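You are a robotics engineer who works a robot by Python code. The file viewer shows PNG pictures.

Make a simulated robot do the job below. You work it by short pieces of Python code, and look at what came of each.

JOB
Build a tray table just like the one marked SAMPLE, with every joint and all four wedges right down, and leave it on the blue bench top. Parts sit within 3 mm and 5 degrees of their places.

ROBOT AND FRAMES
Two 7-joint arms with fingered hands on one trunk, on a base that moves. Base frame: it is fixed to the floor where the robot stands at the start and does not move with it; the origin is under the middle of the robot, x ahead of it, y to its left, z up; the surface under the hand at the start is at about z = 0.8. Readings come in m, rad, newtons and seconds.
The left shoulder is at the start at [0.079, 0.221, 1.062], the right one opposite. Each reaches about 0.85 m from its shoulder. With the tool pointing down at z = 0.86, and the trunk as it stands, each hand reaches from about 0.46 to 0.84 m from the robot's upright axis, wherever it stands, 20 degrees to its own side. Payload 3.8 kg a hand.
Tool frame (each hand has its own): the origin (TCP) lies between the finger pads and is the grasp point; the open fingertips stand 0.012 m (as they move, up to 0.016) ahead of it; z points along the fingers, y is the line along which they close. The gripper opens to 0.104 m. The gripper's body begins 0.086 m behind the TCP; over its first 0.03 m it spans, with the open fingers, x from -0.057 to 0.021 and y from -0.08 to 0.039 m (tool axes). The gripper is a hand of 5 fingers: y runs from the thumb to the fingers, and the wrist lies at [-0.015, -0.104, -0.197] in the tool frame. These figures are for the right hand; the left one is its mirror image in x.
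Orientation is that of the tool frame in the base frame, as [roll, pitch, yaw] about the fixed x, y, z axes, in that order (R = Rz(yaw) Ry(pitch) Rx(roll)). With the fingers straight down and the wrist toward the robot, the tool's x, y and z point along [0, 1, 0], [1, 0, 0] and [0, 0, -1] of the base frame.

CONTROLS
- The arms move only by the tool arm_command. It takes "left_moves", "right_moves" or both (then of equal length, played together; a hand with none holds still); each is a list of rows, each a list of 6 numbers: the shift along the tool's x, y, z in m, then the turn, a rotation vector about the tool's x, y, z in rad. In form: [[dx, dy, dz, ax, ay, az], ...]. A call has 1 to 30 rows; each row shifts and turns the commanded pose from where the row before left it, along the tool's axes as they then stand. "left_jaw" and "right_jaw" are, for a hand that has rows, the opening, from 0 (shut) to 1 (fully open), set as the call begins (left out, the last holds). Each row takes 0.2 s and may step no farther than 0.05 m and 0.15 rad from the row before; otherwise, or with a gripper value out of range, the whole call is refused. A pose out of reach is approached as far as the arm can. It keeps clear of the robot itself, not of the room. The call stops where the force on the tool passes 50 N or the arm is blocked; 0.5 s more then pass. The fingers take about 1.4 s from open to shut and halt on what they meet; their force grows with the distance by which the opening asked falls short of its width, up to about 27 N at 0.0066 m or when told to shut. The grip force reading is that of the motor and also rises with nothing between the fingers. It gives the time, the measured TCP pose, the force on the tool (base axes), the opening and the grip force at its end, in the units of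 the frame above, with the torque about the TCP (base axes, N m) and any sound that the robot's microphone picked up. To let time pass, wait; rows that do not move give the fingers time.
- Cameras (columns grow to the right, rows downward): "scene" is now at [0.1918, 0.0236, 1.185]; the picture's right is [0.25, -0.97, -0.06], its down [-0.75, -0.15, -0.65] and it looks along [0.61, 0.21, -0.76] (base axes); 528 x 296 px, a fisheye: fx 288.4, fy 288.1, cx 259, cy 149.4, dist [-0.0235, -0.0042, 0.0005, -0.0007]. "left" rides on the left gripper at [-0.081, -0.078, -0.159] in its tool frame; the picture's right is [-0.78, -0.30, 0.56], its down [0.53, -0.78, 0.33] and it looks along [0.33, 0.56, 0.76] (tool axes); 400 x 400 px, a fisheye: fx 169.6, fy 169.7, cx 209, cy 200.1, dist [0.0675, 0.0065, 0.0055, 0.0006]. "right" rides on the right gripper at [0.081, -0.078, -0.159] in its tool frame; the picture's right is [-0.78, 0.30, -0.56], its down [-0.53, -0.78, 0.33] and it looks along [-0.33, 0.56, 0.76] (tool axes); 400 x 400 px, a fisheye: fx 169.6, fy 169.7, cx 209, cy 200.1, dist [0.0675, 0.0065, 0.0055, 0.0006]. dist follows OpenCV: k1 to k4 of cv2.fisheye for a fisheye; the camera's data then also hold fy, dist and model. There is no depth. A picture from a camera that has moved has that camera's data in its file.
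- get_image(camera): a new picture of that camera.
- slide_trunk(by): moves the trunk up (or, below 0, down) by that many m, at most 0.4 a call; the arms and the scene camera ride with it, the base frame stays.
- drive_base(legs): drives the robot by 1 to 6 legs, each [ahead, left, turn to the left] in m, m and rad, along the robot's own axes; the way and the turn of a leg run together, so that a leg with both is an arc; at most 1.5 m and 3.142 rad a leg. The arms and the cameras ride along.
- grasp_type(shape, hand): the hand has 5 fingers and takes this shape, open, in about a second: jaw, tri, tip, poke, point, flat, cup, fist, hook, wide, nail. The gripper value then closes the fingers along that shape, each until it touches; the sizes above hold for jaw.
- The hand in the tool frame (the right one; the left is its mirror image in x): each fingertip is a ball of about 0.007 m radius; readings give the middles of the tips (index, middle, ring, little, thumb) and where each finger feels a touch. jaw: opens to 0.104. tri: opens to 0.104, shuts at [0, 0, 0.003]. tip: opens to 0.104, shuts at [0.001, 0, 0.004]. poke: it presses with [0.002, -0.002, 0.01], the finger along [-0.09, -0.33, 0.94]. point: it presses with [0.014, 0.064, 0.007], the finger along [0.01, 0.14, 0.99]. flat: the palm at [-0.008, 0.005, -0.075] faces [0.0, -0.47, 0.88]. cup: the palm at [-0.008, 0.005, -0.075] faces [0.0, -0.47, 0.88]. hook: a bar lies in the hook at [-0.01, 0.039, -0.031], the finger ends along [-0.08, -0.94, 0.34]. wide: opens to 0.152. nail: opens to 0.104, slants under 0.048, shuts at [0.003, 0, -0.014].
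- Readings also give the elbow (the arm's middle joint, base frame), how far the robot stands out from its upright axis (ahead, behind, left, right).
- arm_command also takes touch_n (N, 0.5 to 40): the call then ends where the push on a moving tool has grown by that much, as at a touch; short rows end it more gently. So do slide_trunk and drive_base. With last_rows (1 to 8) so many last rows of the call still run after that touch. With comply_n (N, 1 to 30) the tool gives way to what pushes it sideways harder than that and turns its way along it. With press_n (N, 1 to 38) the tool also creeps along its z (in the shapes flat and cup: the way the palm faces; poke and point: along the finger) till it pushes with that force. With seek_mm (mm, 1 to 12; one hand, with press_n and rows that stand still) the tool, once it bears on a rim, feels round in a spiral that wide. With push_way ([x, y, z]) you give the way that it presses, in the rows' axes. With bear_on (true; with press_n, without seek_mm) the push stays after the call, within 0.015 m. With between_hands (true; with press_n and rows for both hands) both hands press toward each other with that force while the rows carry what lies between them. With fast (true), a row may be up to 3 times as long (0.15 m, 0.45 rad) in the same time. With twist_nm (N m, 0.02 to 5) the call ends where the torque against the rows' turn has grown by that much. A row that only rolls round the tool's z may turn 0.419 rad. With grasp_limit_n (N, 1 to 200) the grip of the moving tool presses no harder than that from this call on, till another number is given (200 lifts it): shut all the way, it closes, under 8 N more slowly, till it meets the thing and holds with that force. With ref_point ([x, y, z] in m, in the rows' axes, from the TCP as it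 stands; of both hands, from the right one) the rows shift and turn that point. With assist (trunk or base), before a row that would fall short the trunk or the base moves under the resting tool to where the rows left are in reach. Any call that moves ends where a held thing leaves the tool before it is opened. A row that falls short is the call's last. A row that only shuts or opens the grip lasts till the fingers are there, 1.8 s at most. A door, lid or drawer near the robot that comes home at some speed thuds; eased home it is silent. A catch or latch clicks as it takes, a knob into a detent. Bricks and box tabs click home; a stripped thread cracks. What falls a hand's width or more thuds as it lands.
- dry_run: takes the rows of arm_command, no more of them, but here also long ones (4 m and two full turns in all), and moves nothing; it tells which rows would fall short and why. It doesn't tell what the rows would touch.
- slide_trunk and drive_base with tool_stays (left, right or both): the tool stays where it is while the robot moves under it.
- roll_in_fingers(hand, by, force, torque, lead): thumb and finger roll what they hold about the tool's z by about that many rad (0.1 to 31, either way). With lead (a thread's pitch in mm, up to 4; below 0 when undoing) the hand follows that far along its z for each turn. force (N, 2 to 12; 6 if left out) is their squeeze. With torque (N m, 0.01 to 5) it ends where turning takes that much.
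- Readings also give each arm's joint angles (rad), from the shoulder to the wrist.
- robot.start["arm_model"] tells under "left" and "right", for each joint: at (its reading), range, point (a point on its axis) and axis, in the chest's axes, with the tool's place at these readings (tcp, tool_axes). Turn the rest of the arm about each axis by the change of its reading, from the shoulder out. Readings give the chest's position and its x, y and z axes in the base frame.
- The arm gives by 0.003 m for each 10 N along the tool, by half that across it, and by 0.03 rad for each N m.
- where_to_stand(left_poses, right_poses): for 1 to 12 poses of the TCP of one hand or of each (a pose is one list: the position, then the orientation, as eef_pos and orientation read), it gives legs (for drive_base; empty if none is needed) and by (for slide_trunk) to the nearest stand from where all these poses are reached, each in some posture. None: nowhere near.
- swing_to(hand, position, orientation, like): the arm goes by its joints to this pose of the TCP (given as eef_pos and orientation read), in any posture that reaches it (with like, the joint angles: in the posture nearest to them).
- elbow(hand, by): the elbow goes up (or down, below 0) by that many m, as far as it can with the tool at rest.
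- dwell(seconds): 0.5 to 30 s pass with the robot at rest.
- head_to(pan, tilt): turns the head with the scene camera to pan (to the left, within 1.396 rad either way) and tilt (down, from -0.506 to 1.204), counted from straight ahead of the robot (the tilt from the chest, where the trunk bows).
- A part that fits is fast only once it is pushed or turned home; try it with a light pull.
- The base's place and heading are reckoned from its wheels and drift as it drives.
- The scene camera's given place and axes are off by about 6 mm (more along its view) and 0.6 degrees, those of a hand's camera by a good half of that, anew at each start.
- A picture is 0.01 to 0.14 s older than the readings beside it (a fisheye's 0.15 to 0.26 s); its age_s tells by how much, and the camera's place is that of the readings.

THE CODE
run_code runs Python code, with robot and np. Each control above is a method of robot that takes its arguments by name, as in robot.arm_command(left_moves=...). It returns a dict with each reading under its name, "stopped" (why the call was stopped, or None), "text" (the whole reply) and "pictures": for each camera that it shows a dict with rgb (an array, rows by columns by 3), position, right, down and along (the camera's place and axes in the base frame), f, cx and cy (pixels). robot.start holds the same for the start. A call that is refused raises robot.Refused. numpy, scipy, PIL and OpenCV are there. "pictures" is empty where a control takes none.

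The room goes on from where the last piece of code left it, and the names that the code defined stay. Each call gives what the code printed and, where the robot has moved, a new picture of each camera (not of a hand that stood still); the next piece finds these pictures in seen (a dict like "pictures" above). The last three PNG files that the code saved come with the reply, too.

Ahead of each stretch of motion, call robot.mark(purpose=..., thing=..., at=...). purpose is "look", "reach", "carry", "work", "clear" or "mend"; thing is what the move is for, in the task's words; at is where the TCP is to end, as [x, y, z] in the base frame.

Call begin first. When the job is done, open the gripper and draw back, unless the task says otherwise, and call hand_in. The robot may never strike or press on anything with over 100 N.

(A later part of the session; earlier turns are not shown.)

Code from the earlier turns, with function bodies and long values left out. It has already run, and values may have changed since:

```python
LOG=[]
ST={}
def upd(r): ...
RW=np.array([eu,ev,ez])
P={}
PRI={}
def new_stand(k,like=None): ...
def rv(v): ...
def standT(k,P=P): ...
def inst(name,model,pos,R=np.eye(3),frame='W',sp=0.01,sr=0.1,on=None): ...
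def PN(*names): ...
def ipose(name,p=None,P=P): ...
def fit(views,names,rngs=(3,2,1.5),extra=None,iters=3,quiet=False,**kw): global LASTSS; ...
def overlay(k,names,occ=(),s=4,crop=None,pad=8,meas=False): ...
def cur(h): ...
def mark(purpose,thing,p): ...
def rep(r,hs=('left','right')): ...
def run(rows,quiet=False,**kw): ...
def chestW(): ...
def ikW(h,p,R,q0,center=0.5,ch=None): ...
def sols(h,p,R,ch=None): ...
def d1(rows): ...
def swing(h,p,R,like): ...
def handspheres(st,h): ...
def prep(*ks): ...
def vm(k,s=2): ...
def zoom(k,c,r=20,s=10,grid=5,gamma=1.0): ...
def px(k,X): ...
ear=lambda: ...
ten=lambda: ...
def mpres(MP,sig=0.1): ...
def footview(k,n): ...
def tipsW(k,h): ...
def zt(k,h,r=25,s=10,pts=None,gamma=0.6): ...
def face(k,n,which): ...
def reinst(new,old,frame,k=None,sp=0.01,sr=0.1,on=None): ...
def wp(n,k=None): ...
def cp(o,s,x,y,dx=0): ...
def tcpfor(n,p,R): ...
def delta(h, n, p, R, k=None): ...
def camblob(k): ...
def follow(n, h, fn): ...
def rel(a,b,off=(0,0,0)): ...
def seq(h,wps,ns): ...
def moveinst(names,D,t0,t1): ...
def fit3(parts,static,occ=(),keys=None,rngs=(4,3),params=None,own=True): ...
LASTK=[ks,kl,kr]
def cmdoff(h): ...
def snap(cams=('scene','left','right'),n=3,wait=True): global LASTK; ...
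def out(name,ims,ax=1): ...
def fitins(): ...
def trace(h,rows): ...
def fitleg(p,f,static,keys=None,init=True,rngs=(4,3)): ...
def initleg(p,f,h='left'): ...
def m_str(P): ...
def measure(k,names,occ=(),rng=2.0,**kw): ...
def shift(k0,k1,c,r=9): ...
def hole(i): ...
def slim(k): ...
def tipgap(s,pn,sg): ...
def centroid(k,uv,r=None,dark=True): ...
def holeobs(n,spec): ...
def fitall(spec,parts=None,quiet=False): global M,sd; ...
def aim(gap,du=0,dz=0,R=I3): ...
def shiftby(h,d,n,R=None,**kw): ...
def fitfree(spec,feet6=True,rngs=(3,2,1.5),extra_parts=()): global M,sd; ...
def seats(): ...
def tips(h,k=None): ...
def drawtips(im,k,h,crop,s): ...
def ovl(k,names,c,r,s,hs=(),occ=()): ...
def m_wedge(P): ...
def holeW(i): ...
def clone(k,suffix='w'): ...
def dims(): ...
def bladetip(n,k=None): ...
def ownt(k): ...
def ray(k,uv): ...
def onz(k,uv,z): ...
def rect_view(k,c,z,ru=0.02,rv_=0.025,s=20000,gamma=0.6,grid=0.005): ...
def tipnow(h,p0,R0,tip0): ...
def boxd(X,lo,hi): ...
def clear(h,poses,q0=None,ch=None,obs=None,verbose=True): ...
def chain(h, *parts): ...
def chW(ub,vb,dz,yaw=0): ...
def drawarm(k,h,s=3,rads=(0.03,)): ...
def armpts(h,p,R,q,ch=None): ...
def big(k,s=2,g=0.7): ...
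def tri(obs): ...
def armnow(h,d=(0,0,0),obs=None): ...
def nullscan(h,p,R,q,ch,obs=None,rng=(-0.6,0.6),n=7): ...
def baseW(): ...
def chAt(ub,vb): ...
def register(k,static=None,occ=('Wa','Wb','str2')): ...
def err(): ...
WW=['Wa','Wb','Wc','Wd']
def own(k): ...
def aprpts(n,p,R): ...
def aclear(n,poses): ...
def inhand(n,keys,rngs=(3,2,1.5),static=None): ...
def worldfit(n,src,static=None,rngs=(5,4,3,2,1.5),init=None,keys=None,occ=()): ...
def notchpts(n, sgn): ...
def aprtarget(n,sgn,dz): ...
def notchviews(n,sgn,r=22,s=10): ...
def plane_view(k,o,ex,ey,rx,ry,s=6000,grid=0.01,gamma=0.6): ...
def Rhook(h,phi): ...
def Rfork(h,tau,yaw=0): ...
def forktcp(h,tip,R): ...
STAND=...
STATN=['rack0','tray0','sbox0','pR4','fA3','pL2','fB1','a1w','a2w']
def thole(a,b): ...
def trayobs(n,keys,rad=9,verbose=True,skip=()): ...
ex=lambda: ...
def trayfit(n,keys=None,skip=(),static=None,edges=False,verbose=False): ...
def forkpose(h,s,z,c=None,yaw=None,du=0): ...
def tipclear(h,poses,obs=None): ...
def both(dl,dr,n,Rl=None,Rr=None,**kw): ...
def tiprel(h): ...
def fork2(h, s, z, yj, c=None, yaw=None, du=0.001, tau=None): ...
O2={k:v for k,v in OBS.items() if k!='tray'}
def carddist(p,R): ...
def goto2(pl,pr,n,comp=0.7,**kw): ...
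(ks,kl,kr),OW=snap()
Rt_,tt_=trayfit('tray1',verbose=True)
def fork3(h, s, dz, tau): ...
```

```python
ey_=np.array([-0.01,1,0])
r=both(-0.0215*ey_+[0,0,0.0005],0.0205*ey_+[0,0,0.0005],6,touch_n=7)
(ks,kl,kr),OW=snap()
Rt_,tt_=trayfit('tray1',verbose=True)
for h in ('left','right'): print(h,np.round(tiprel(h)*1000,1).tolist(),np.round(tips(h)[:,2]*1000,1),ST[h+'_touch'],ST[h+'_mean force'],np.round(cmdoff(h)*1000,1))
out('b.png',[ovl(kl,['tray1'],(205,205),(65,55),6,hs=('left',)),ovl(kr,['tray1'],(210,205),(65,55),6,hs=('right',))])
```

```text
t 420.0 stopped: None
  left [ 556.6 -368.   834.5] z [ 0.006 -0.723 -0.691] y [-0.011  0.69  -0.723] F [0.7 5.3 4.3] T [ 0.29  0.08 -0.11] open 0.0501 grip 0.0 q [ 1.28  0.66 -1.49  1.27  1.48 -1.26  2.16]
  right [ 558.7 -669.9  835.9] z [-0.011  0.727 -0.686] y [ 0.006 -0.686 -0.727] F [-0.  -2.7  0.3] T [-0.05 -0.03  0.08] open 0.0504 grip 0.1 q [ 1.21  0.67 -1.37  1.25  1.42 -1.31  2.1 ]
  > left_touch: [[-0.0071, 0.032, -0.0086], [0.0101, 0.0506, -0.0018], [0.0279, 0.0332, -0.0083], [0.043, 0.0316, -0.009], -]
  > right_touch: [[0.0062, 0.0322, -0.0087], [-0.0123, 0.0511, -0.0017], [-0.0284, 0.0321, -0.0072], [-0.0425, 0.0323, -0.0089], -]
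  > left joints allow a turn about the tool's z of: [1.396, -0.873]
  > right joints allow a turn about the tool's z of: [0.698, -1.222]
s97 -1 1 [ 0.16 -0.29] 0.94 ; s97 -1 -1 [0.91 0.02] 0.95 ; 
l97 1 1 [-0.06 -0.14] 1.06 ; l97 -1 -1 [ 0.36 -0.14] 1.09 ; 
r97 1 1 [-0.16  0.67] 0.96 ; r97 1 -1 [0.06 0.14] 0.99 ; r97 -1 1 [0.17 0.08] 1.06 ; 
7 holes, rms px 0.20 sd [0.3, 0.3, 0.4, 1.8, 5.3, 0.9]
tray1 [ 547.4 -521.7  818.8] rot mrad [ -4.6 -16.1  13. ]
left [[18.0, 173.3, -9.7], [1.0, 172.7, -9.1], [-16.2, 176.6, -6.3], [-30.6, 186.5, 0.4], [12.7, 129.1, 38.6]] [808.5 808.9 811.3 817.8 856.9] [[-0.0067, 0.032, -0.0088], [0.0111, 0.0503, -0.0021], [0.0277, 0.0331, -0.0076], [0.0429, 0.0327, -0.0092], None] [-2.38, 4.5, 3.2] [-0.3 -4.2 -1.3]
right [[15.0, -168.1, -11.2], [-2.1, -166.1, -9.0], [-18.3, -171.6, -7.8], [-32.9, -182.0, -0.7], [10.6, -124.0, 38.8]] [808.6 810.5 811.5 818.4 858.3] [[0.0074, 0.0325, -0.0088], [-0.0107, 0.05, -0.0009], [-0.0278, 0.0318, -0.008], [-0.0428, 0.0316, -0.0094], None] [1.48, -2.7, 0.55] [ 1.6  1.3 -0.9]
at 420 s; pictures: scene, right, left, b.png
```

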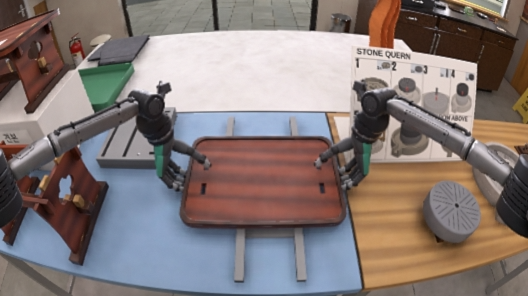

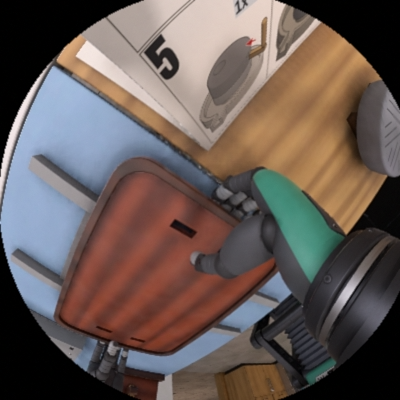

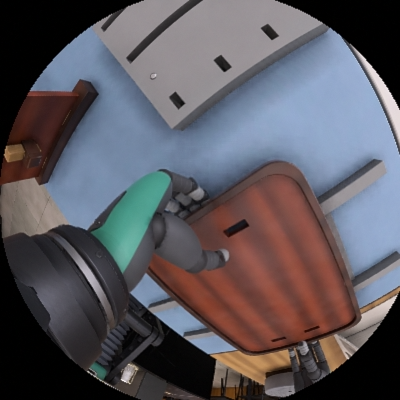

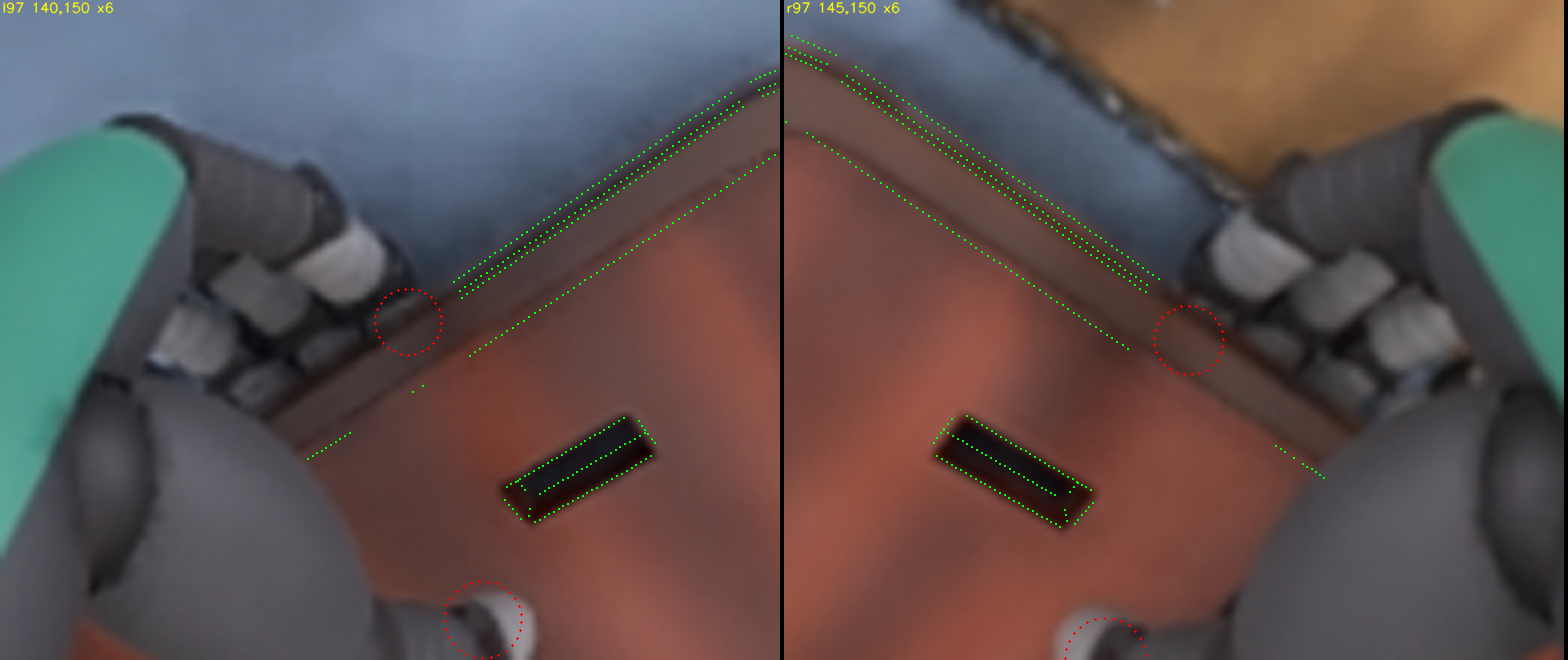

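```python
mark('carry','tray',cur('right')[0]+[-0.04,0,0.24])
def rows2(ds,Rl=None,Rr=None):
    rows={}
    for h in ('left','right'):
        p,R=cur(h);rows[h+'_moves']=[[float(x) for x in np.r_[R.T@np.asarray(d),0,0,0]] for d in ds]
    return rows
r=run(rows2([[0,0,0.003],[0,0,0.005],[0,0,0.007],[0,0,0.008],[0,0,0.007],[0,0,0.004]]))
(ks,kl,kr),OW=snap()
P['tray1.z']+=0.033;P['tray1.y']-=0.001
Rt_,tt_=trayfit('tray1',verbose=True)
for h in ('left','right'): print(h,np.round(tiprel(h)*1000,1).tolist(),np.round(tips(h)[:,2]*1000,1),ST[h+'_touch'],ST[h+'_mean force'],np.round(cmdoff(h)*1000,1))
out('a.png',[ovl(ks,['tray1'],(263,175),(110,65),7,hs=('left','right'))])
out('b.png',[ovl(kl,['tray1'],(205,205),(65,55),6,hs=('left',)),ovl(kr,['tray1'],(210,205),(65,55),6,hs=('right',))])
```

```text
t 422.2 stopped: None
  left [ 557.2 -368.   865.8] z [ 0.006 -0.731 -0.683] y [-0.009  0.682 -0.731] F [-0.4  4.1 -3.3] T [-0.04 -0.08 -0.15] open 0.0493 grip 0.1 q [ 1.33  0.7  -1.49  1.33  1.51 -1.3   2.19]
  right [ 560.8 -670.4  865.7] z [-0.014  0.731 -0.683] y [ 0.006 -0.683 -0.731] F [-0.3 -4.1 -2.9] T [ 0.03 -0.01  0.19] open 0.0504 grip 0.1 q [ 1.26  0.71 -1.37  1.31  1.45 -1.36  2.12]
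  > left_touch: [[-0.0072, 0.0321, -0.0084], -, [0.0265, 0.0308, -0.0071], [0.042, 0.0319, -0.0099], -]
  > right_touch: [[0.0063, 0.032, -0.0096], -, [-0.0289, 0.0317, -0.0081], [-0.0428, 0.0321, -0.0093], -]
  > left joints allow a turn about the tool's z of: [1.396, -0.873]
  > right joints allow a turn about the tool's z of: [0.873, -1.396]
s98 -1 1 [-0.47 -0.13] 0.99 ; s98 -1 -1 [ 0.34 -2.5 ] 0.31 BAD; 
l98 1 1 [ 0.01 -0.03] 1.07 ; l98 -1 -1 [ 0.19 -0.06] 1.03 ; 
r98 1 1 [0.17 0.15] 0.97 ; r98 1 -1 [ 2.13 -0.01] 0.99 ; r98 -1 1 [ 0.42 -0.1 ] 1.05 ; 
6 holes, rms px 0.19 sd [0.3, 0.3, 0.4, 2.3, 5.1, 1.1]
tray1 [ 547.5 -522.4  849.8] rot mrad [-9.3 -1.8 15.4]
left [[18.1, 172.9, -7.9], [0.9, 173.4, -8.9], [-15.6, 176.9, -6.2], [-30.0, 187.4, 0.7], [11.8, 130.0, 39.1]] [840.3 839.3 842.  848.7 887.7] [[-0.0073, 0.0317, -0.009], None, [0.0276, 0.0316, -0.0083], [0.0424, 0.0322, -0.0091], None] [-2.12, 3.91, -3.43] [ 0.4 -3.9  2.2]
right [[16.6, -166.9, -12.0], [0.2, -168.0, -12.0], [-17.1, -170.4, -8.2], [-31.7, -181.1, -3.2], [11.8, -124.3, 37.8]] [839.4 839.4 843.2 848.3 888.8] [[0.0071, 0.0316, -0.0099], None, [-0.0279, 0.0321, -0.0087], [-0.0431, 0.0326, -0.0096], None] [2.02, -4.11, -3.57] [-0.6  1.7  2.8]
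at 423 s; pictures: scene, right, left, a.png, b.png
```

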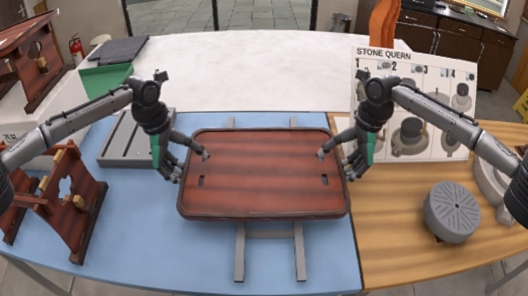

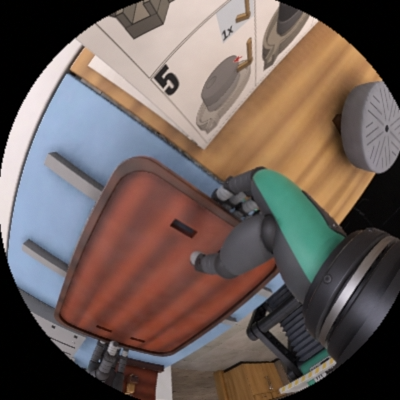

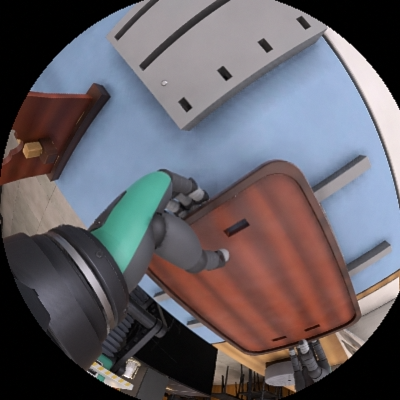

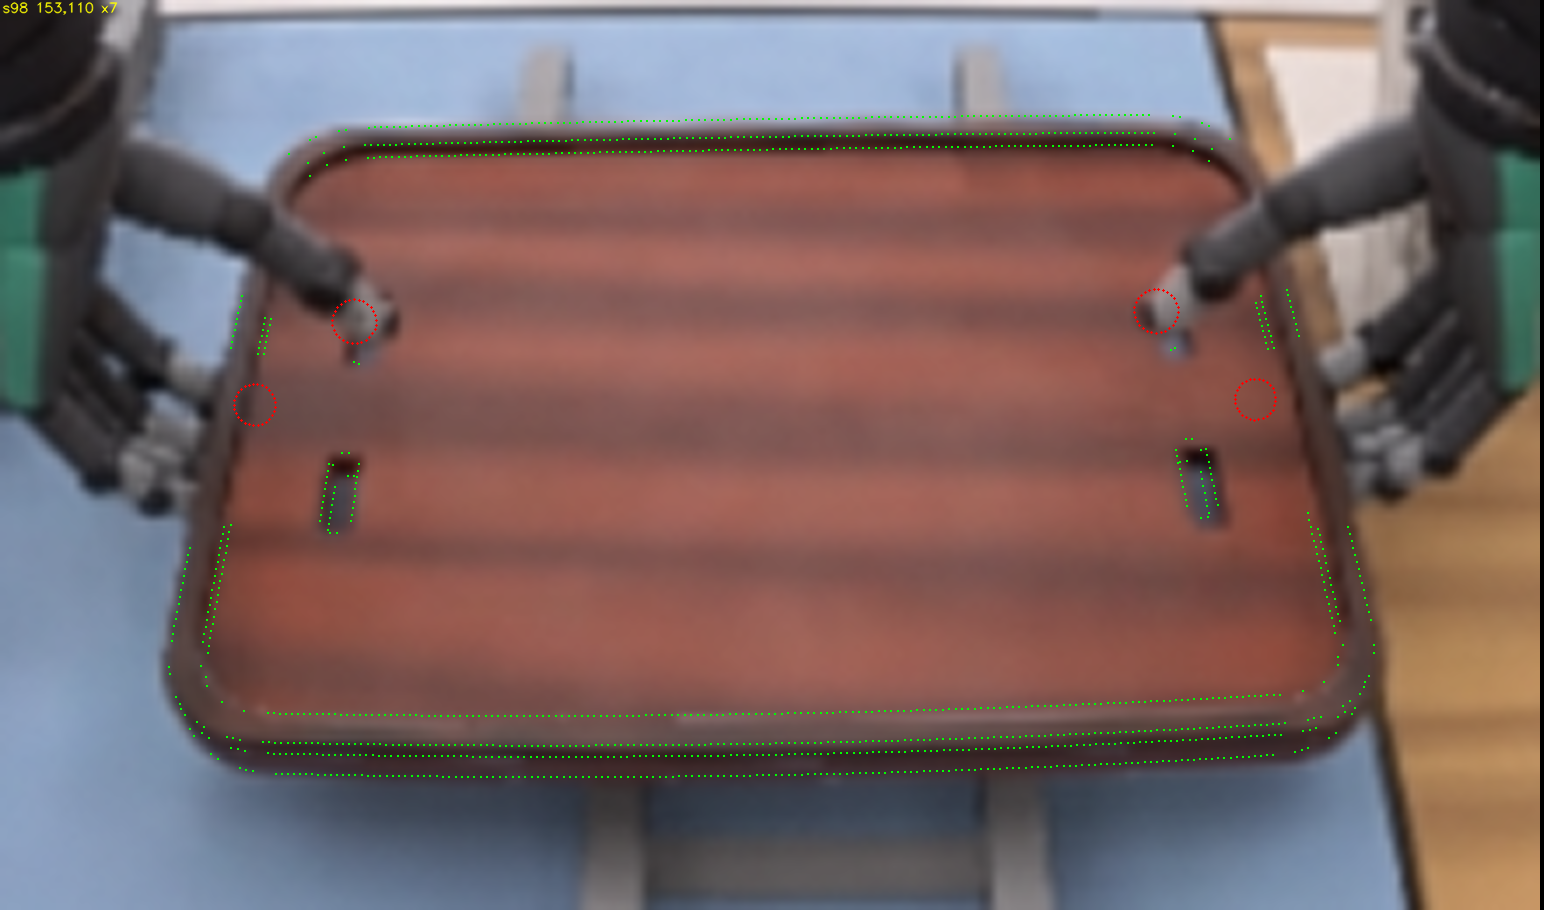

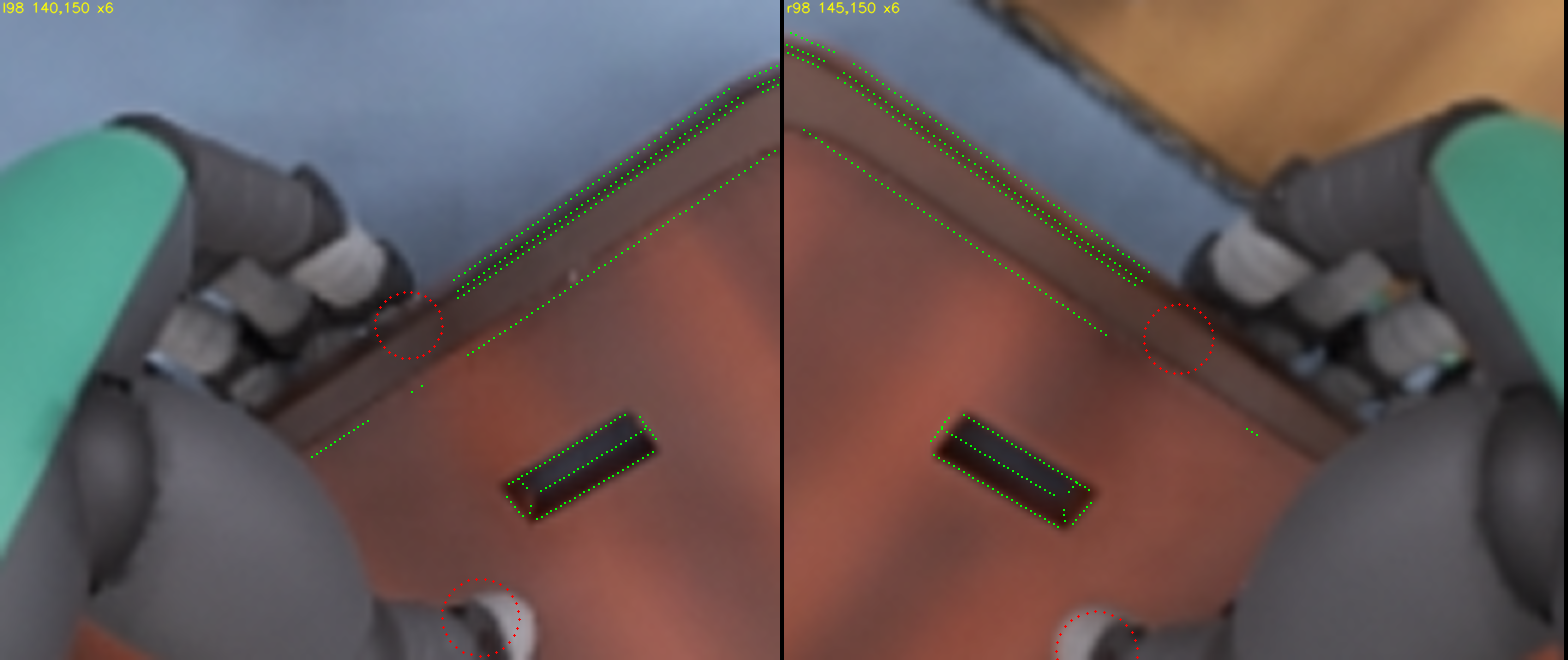

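```python
print({k:v for k,v in ST.items() if not k.startswith(('left','right'))})
print(baseW(),chestW()[0])
for h in ('left','right'):
    p,R=cur(h);print(h)
    clear(h,[(p+[-0.045*f,0,0.21*f],R) for f in (0,0.33,0.66,1)],obs=O2)
    q=clear(h,[(p+[-0.045,0,0.21],R)],obs=O2,verbose=False)[0][2]
    d=np.array([0.4143,0.0257,0.9906])-tt_
    print(' place');clear(h,[(p+d+[0,0,dz],R) for dz in (0.07,0)],q0=q,ch=chAt(-0.09,0.026),obs=O2)
ds=[np.array([-0.045,0,0.21])*w for w in np.array([0.3,0.7,1,1,1,1,1,1,1,0.7,0.3])/9]
print(robot.dry_run(**rows2(ds))['text'][:1500])
```

```text
{'stopped': None, 'time': 422.7, 'trunk travel left (down, up)': [-0.286, 0.17], 'robot x, y, heading': [0.2089, -0.4829, 0.42], 'stands out': [0.595, 0.388, 0.454, 0.46], 'chest position': [0.2053, -0.4865, 1.2146], 'chest axes': [[0.911, 0.405, -0.0783], [-0.4062, 0.9138, 0.0], [0.0716, 0.0318, 0.9969]], 'head pan, tilt': [0.0, 0.723], 'arm_model': {'left': {'at': [1.70449, 0.81594, -0.69953, 2.05094, 1.22225, -2.0101, 0.93427], 'range': [[-1.15192, 2.96706], [-0.40143, 2.56563], [-2.56563, 2.56563], [0.03491, 2.51327], [-2.86234, 2.86234], [-2.00713, 2.00713], [-3.00197, 3.00197]], 'point': [[0.0396, 0.1521, 0.0002], [0.0396, 0.2211, 0.0002], [0.0991, 0.2849, 0.0082], [0.2487, 0.4208, 0.0512], [0.2723, 0.3575, 0.1368], [0.274, 0.1952, 0.2898], [0.3168, 0.1952, 0.2552]], 'axis': [[0.0, -1.0, 0.0], [-0.1336, 0.0, 0.991], [-0.6791, -0.7284, -0.0915], [0.6383, -0.5243, -0.5636], [-0.0078, 0.7277, -0.6858], [-0.5054, -0.5947, -0.6253], [-0.7776, -0.0002, 0.6287]], 'slides': [False, False, False, False, False, False, False], 'tcp': [0.4232, 0.1802, 0.1238], 'tool_axes': [[-0.0004, 1.0, -0.0002], [0.9701, 0.0004, 0.2427], [0.2427, -0.0001, -0.9701]]}, 'right': {'at': [0.04677, 2.23175, 0.67178,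 2.02231, 1.85354, -1.14773, 0.85539], 'range': [[-1.15192, 2.96706], [-0.40143, 2.56563], [-2.56563, 2.56563], [0.03491, 2.51327], [-2.86234, 2.86234], [-2.00713, 2.00713], [-3.00197, 3.00197]], 'point': [[0.0396, -0.1521, 0.0002], [0.0396, -0.2211, 0.0002], [0.0371, -0.2903, 0.0539], [0.0536, -0.4403, 0.1949], [0.1356, -0.3842, 0.2398], [0.2907, -0.2307, 0.286], [0.3335, -0.2307, 0.2514]], 'axis': [[0.0, -1.0, 0.0], [-0.9989, 0.0, -0.0471], [-0.0289, -0.7894, 0.6132], [-0.6508, 0.4805, 0.5878], [0.6953, 0.6882, 0.2072], [0.4745, -0.6561, 0.5869], [0.7777, 0.0002, -0.6286]], 'slides': [False, False, False, False, False, False, False], 'tcp': [0.4399, -0.2156, 0.12], 'tool_axes': [[0.0, 1.0, 0.0003], [0.9701, 0.0, 0.2428], [0.2428, 0.0003, -0.9701]]}}, 'stopped in row 10 (right hand)': "the force on the tool changed by as much as was asked; the commanded pose now lies on the row's line, as far along as the tool got", 'stopped in row 3 (right hand)': "the force on the tool changed by as much as was asked; the commanded pose now lies on the row's line, as far along as the tool got", 'stopped in row 6 (right hand)': "the force on the tool changed by as much as was asked; the commanded pose now lies on the row's line, as far along as the tool got", 'stopped in row 4 (left hand)': "the force on the tool changed by as much as was asked; the commanded pose now lies on the row's line, as far along as the tool got", 'stopped in row 5 (left hand)': "the force on the tool changed by as much as was asked; the commanded pose now lies on the row's line, as far along as the tool got"}
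[-6.93279982e-05 -5.11174597e-01  0.00000000e+00] [-0.00481544 -0.51301699  1.2146    ]
left
[ 0.557 -0.368  0.866] clr 0.076 knuck-rack e 0.0000 marg 0.73 [ 1.36  0.7  -1.53  1.33  1.53 -1.28  2.19] elb [ 0.27 -0.13  1.14]
[ 0.542 -0.368  0.935] clr 0.132 knuck-aF e 0.0000 marg 0.65 [ 1.52  0.78 -1.58  1.49  1.62 -1.36  2.27] elb [ 0.26 -0.11  1.18]
[ 0.527 -0.368  1.004] clr 0.140 knuck-aF e 0.0000 marg 0.59 [ 1.72  0.83 -1.65  1.59  1.75 -1.42  2.32] elb [ 0.25 -0.09  1.22]
[ 0.512 -0.368  1.076] clr 0.175 knuck-aF e 0.0000 marg 0.51 [ 1.93  0.85 -1.73  1.63  1.89 -1.5   2.34] elb [ 0.24 -0.09  1.27]
 place
[0.424 0.18  1.077] clr 0.061 cam-samp e 0.0000 marg 0.51 [ 1.94  0.87 -1.74  1.62  1.89 -1.5   2.32] elb [0.15 0.45 1.27]
[0.424 0.18  1.007] clr 0.052 cam-samp e 0.0000 marg 0.61 [ 1.78  0.89 -1.73  1.65  1.78 -1.39  2.32] elb [0.15 0.45 1.23]
right
[ 0.561 -0.671  0.866] clr 0.026 cam-card e 0.0000 marg 0.69 [ 1.32  0.71 -1.46  1.3   1.51 -1.31  2.12] elb [ 0.27 -0.9   1.14]
[ 0.546 -0.671  0.935] clr 0.053 cam-card e 0.0000 marg 0.63 [ 1.51  0.8  -1.55  1.46  1.62 -1.38  2.2 ] elb [ 0.26 -0.92  1.18]
[ 0.531 -0.671  1.005] clr 0.111 cam-card e 0.0000 marg 0.57 [ 1.71  0.85 -1.65  1.56  1.75 -1.44  2.25] elb [ 0.25 -0.93  1.22]
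[ 0.516 -0.671  1.076] clr 0.180 cam-card e 0.0000 marg 0.49 [ 1.93  0.88 -1.73  1.61  1.89 -1.51  2.28] elb [ 0.24 -0.94  1.27]
 place
[ 0.428 -0.122  1.077] clr 0.117 knuck-pR e 0.0000 marg 0.51 [ 1.94  0.85 -1.74  1.6   1.9  -1.5   2.3 ] elb [ 0.15 -0.4   1.27]
[ 0.428 -0.122  1.007] clr 0.062 knuck-pR e 0.0000 marg 0.61 [ 1.78  0.86 -1.73  1.63  1.79 -1.4   2.3 ] elb [ 0.16 -0.4   1.24]
every row is in reach
left fingertips at the last pose, as now bent (base frame): [[0.618, -0.128, 1.052], [0.603, -0.135, 1.052], [0.587, -0.139, 1.054], [0.569, -0.136, 1.061], [0.631, -0.17, 1.1]]
right fingertips at the last pose, as now bent (base frame): [[0.758, -0.435, 1.053], [0.742, -0.442, 1.053], [0.728, -0.452, 1.056], [0.719, -0.468, 1.062], [0.734, -0.398, 1.101]]
at 423 s; pictures: scene
```

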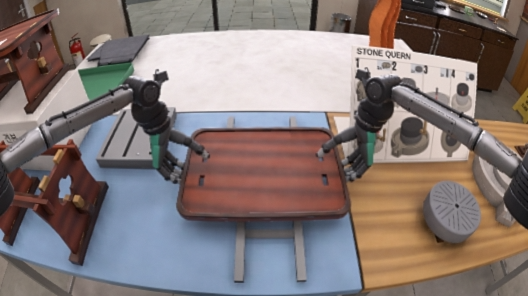

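```python
w=np.array([0.25,0.55,0.85,1,1,1,1,1,1,1,1,0.85,0.55,0.25]);w=w/w.sum()
ds=[np.array([-0.047,0,0.205])*x for x in w]
pl0,pr0=cur('left')[0],cur('right')[0]
r=run(rows2(ds))
(ks,kl,kr),OW=snap()
d=(cur('left')[0]-pl0+cur('right')[0]-pr0)/2
for a,x in zip('xyz',d): P['tray1.'+a]+=x
wp('tray1')
for h in ('left','right'): print(h,ST[h+'_touch'],ST[h+'_mean force'],np.round(cmdoff(h)*1000,1),ST[h+'_elbow'] if h+'_elbow' in ST else '')
print('span',cur('left')[0]-cur('right')[0])
out('a.png',[overlay(ks,['tray1'],(),s=3)])
out('b.png',[ovl(kl,['tray1'],(205,205),(65,55),6,hs=('left',)),ovl(kr,['tray1'],(210,205),(65,55),6,hs=('right',))])
```

```text
t 426.0 stopped: None
  left [ 509.1 -369.3 1069.7] z [ 0.006 -0.731 -0.683] y [-0.009  0.682 -0.731] F [ 0.1  5.4 -4.4] T [-0.03 -0.01 -0.18] open 0.0495 grip 0.1 q [ 1.62  0.86 -1.34  1.65  1.69 -1.66  2.39]
  right [ 513.6 -672.8 1070.3] z [-0.015  0.731 -0.683] y [ 0.006 -0.683 -0.731] F [-0.2 -4.8 -4.3] T [ 0.05 -0.03  0.2 ] open 0.0508 grip 0.0 q [ 1.53  0.86 -1.22  1.62  1.64 -1.72  2.33]
  > left_touch: [[-0.0059, 0.0319, -0.0096], -, [0.0282, 0.032, -0.0081], [0.0426, 0.0304, -0.0092], -]
  > right_touch: [[0.0058, 0.0308, -0.0095], -, [-0.0282, 0.0329, -0.0079], [-0.0434, 0.0326, -0.009], -]
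  > left joints allow a turn about the tool's z of: [1.745, -1.222]
  > right joints allow a turn about the tool's z of: [1.047, -4.712]
tray1 [ 500. -524. 1054.] rot mrad [-9.3 -1.8 15.4]
left [[-0.0071, 0.032, -0.0092], None, [0.0287, 0.0324, -0.0078], [0.0423, 0.0307, -0.009], None] [-2.06, 4.6, -3.88] [ 0.2 -2.4  3. ] [0.2649, 0.0016, 1.213]
right [[0.0061, 0.0316, -0.0092], None, [-0.0282, 0.0323, -0.0083], [-0.0421, 0.0315, -0.0087], None] [1.98, -4.49, -3.65] [-0.2  4.   3.2] [0.6055, -0.7751, 1.197]
span [-0.00435574  0.30353581 -0.0006    ]
at 426 s; pictures: scene, right, left, a.png, b.png
```

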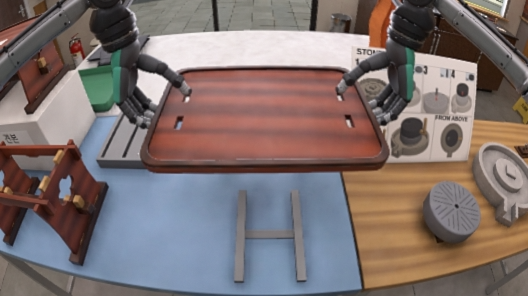

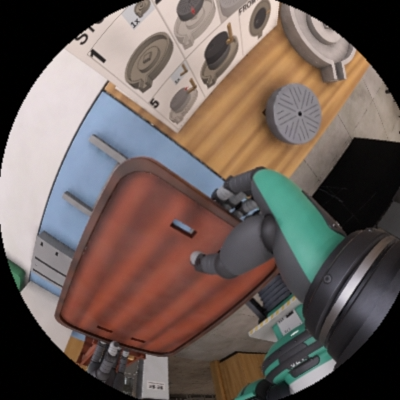

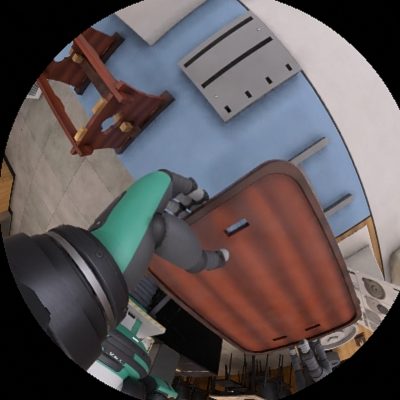

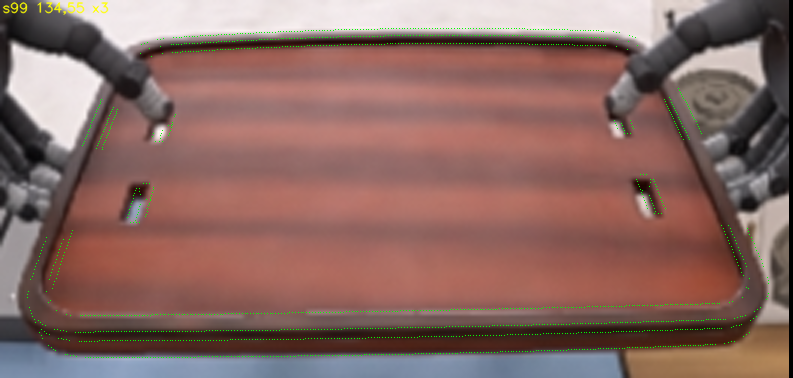

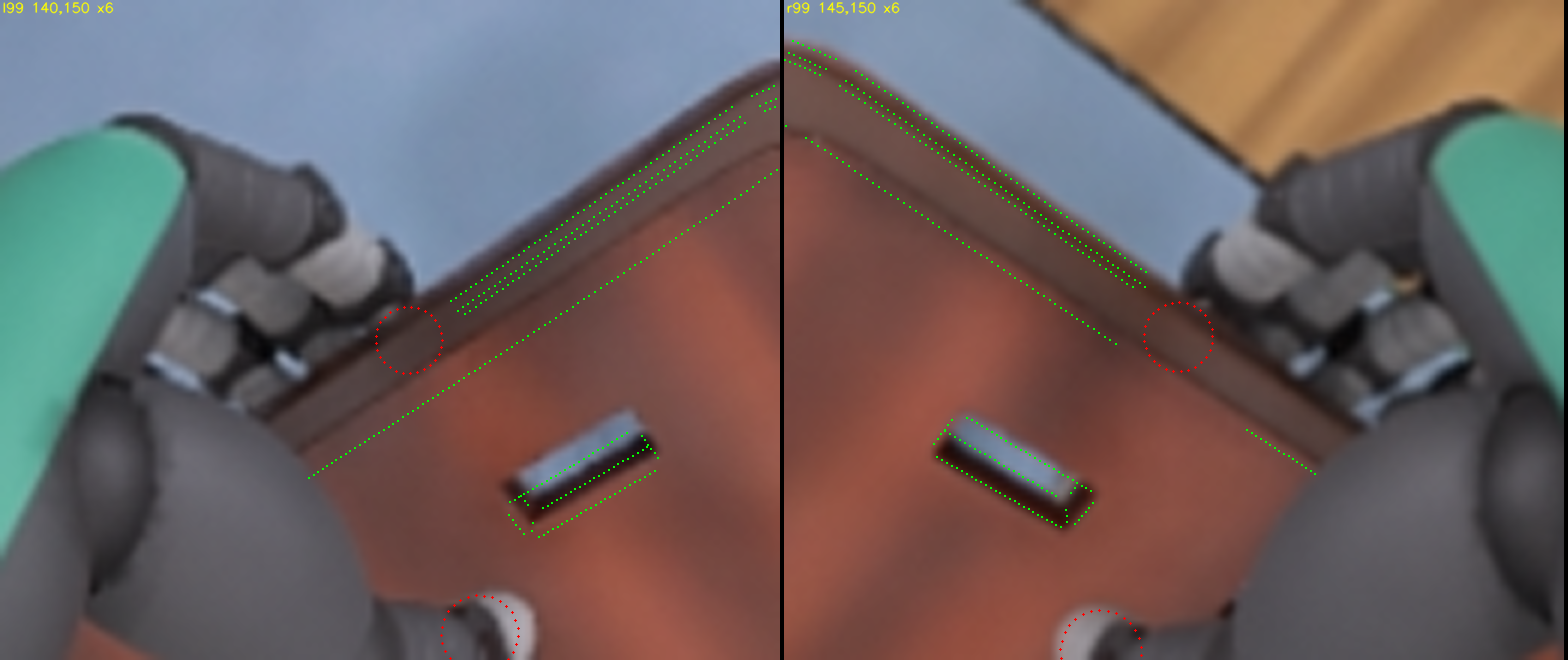

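```python
for k in range(0,5): print(k,[round(P['st%d.%s'%(k,a)]*1000,1) for a in 'uva'])
prev=None
for L in LOG:
    if 'robot x, y, heading' in L:
        x=np.array(L['robot x, y, heading'])
        if prev is None or np.linalg.norm(x-prev)>0.02: print(L['time'],x,np.round(RW@np.r_[x[:2],0],3));prev=x
Rs,ts=standT(STAND);hd=ST['robot x, y, heading'][2];fw=Rs@[np.cos(hd),np.sin(hd),0];print('heading in W',np.arctan2(fw[1],fw[0]))
```

```text
0 [np.float64(-0.3), np.float64(-0.0), np.float64(3.7)]
1 [0.0, 0.0, 0.0]
2 [np.float64(0.7), np.float64(3.8), np.float64(-0.7)]
3 [np.float64(2.8), np.float64(0.9), np.float64(-1.5)]
4 [np.float64(3.5), np.float64(15.0), np.float64(-5.0)]
0.0 [-0.0018  0.0006 -0.003 ] [-0.001  0.001  0.   ]
4.7 [-0.016 -0.066  0.411] [-0.041 -0.054  0.   ]
241.6 [ 0.189  -0.2192  0.413 ] [ 0.086 -0.276  0.   ]
279.1 [-0.1227 -0.109   0.417 ] [-0.156 -0.051  0.   ]
355.1 [ 0.2091 -0.4831  0.42  ] [-0.001 -0.526  0.   ]
heading in W 0.004886186364633583
at 426 s; pictures: none, as the robot has not moved
```

```python
tp_=cur('right')[0]+[-0.086,0.548,-0.063]
mark('carry','tray',tp_)
Th={h:(cur(h)[1].T@(ipose('tray1')[1]-cur(h)[0])) for h in('left','right')}
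pl0,pr0=cur('left')[0],cur('right')[0];t0_=ipose('tray1')[1].copy()
r=upd(robot.drive_base(legs=[[-0.089,0.13,-0.012],[0,0.44,0]]))
new_stand(5,like=4);STAND=5
P['st5.v']=0.0;PRI['st5.v']=(0.0,0.008)
rep(r);print(baseW(),ST['robot x, y, heading'])
(ks,kl,kr),OW=snap()
d=(cur('left')[0]-pl0+cur('right')[0]-pr0)/2
for a,x in zip('xyz',d): P['tray1.'+a]+=x
P['tray1.rz']-=0.012
wp('tray1')
out('a.png',[overlay(ks,STATN+['tray1'],(),s=3)])
out('b.png',[overlay(kl,STATN+['tray1'],(),s=3),overlay(kr,STATN+['tray1'],(),s=3)])
```

```text
t 447.8 stopped: None
  left [ 421.7  189.2 1070.3] z [-0.006 -0.732 -0.682] y [ 0.     0.682 -0.732] F [-0.9  6.2 -3.6] T [-0.03 -0.05 -0.25] open 0.0499 grip 0.1 q [ 1.62  0.85 -1.34  1.64  1.69 -1.66  2.38]
  right [ 423.1 -115.1 1071. ] z [-0.01   0.727 -0.686] y [ 0.001 -0.686 -0.727] F [-0.1 -6.9 -4.3] T [-0.04 -0.09  0.29] open 0.0504 grip 0.2 q [ 1.53  0.86 -1.22  1.62  1.64 -1.72  2.32]
  > left_touch: [[-0.0069, 0.032, -0.0083], -, [0.028, 0.032, -0.0071], [0.0464, 0.0312, -0.0093], -]
  > right_touch: [[0.0068, 0.0316, -0.0078], -, [-0.0278, 0.0318, -0.0069], [-0.0461, 0.0306, -0.0095], -]
[-0.08888171  0.04498708  0.        ] [-0.1027, 0.0039, 0.407]
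tray1 [ 411.5   30.1 1055.5] rot mrad [-9.3 -1.8  3.4]
at 449 s; pictures: scene, right, left, a.png, b.png
```

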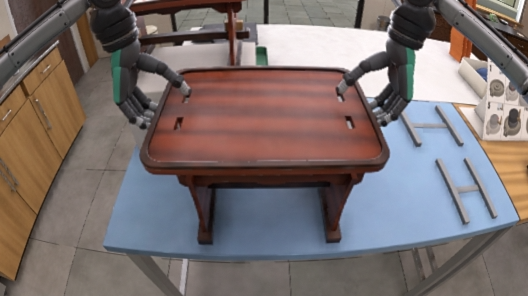

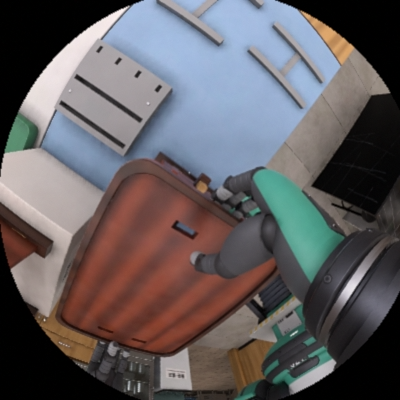

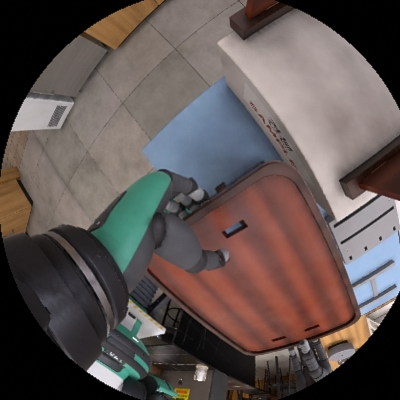

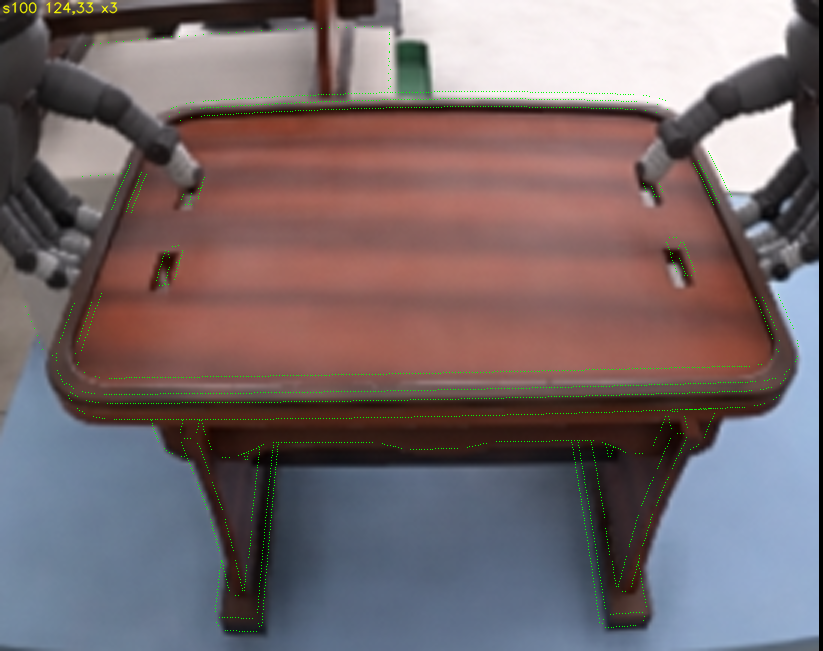

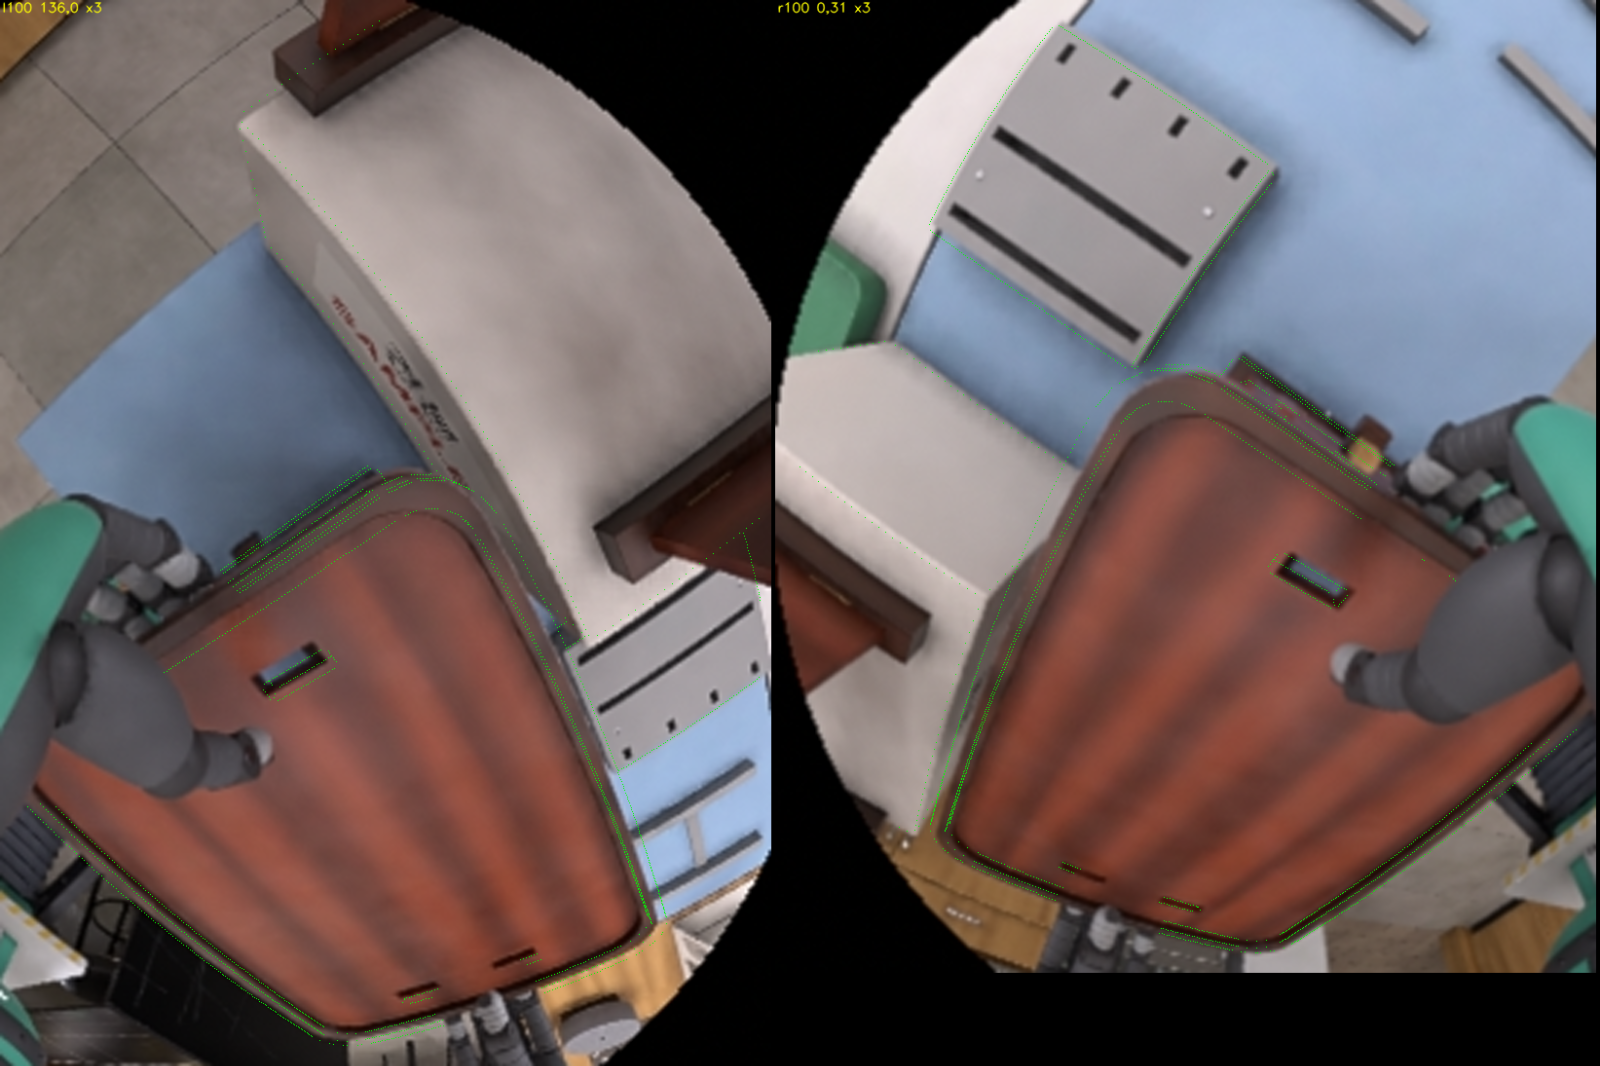

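```python
occ_=WW+['str3','tray1']
register(5,static=STATN,occ=occ_)
inst('tray2','tray',ipose('tray1')[1]+[P['st5.u']-P['st4.u']-0.003,P['st5.v']+0.002,0],rv([0,0,0.003]))
occ_=WW+['str3','tray2']
VT={k:(['tray2'],[]) for k in LASTK}
sd=fit(VT,PN('tray2'),rngs=(4,3,2,1.5));wp('tray2')
VV={k:(STATN+['tray2'],WW+['str3']) for k in LASTK};oo=[x for k in LASTK for x in PN('o_'+k)];st5=['st5.'+a for a in 'uva']
sd=fit(VV,PN('tray2')+oo+st5,rngs=(2,1.5));wp('tray2');print([round(float(sd[x])*1000,2) for x in PN('tray2')],[round(P[x]*1000,1) for x in st5])
for k in LASTK: print(k,[round(P[n]*1000,2) for n in PN('o_'+k)])
print({k:round(v*1000,1) for k,v in P.items() if k.startswith('tray.')})
out('a.png',[overlay(ks,STATN+['tray2'],WW+['str3'],s=5,crop=(120,20,420,260))])
out('b.png',[ovl(kl,STATN+['tray2'],(250,190),(80,70),5),ovl(kr,STATN+['tray2'],(165,190),(80,70),5)])
```

```text
n 922 mad px 0.084
[('st5.u', np.float64(7.49), np.float64(0.57)), ('st5.v', np.float64(7.05), np.float64(0.77)), ('st5.a', np.float64(-6.18), np.float64(1.26))]
s100 [np.float64(0.45), np.float64(-1.09), np.float64(-0.23), np.float64(-3.22), np.float64(1.17), np.float64(1.21)]
l100 [np.float64(0.27), np.float64(0.27), np.float64(-1.34), np.float64(-6.3), np.float64(2.38), np.float64(-2.54)]
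r100 [np.float64(-0.59), np.float64(0.91), np.float64(0.16), np.float64(-5.87), np.float64(0.14), np.float64(-1.57)]
n 2022 mad px 0.105
tray2 [ 410.2   37.8 1053.9] rot mrad [-5.9  9.8 -3.4]
n 2935 mad px 0.090
tray2 [ 409.9   37.6 1054.2] rot mrad [-5.   9.4 -2. ]
[0.12, 0.13, 0.15, 0.73, 0.79, 0.61] [np.float64(7.7), np.float64(6.1), np.float64(-5.7)]
s100 [np.float64(0.95), np.float64(-0.44), np.float64(-0.45), np.float64(-2.67), np.float64(2.04), np.float64(0.85)]
l100 [np.float64(-0.46), np.float64(-1.88), np.float64(-0.22), np.float64(-2.09), np.float64(1.18), np.float64(-1.22)]
r100 [np.float64(-0.36), np.float64(2.39), np.float64(0.47), np.float64(-7.53), np.float64(1.41), np.float64(-1.62)]
{'tray.W': np.float64(261.1), 'tray.L': np.float64(353.8), 'tray.r': np.float64(29.4), 'tray.T': np.float64(11.4), 'tray.rw': 9.8, 'tray.rh': np.float64(6.1), 'tray.ml': np.float64(31.8), 'tray.mw': np.float64(9.8)}
at 449 s; pictures: a.png, b.png
```

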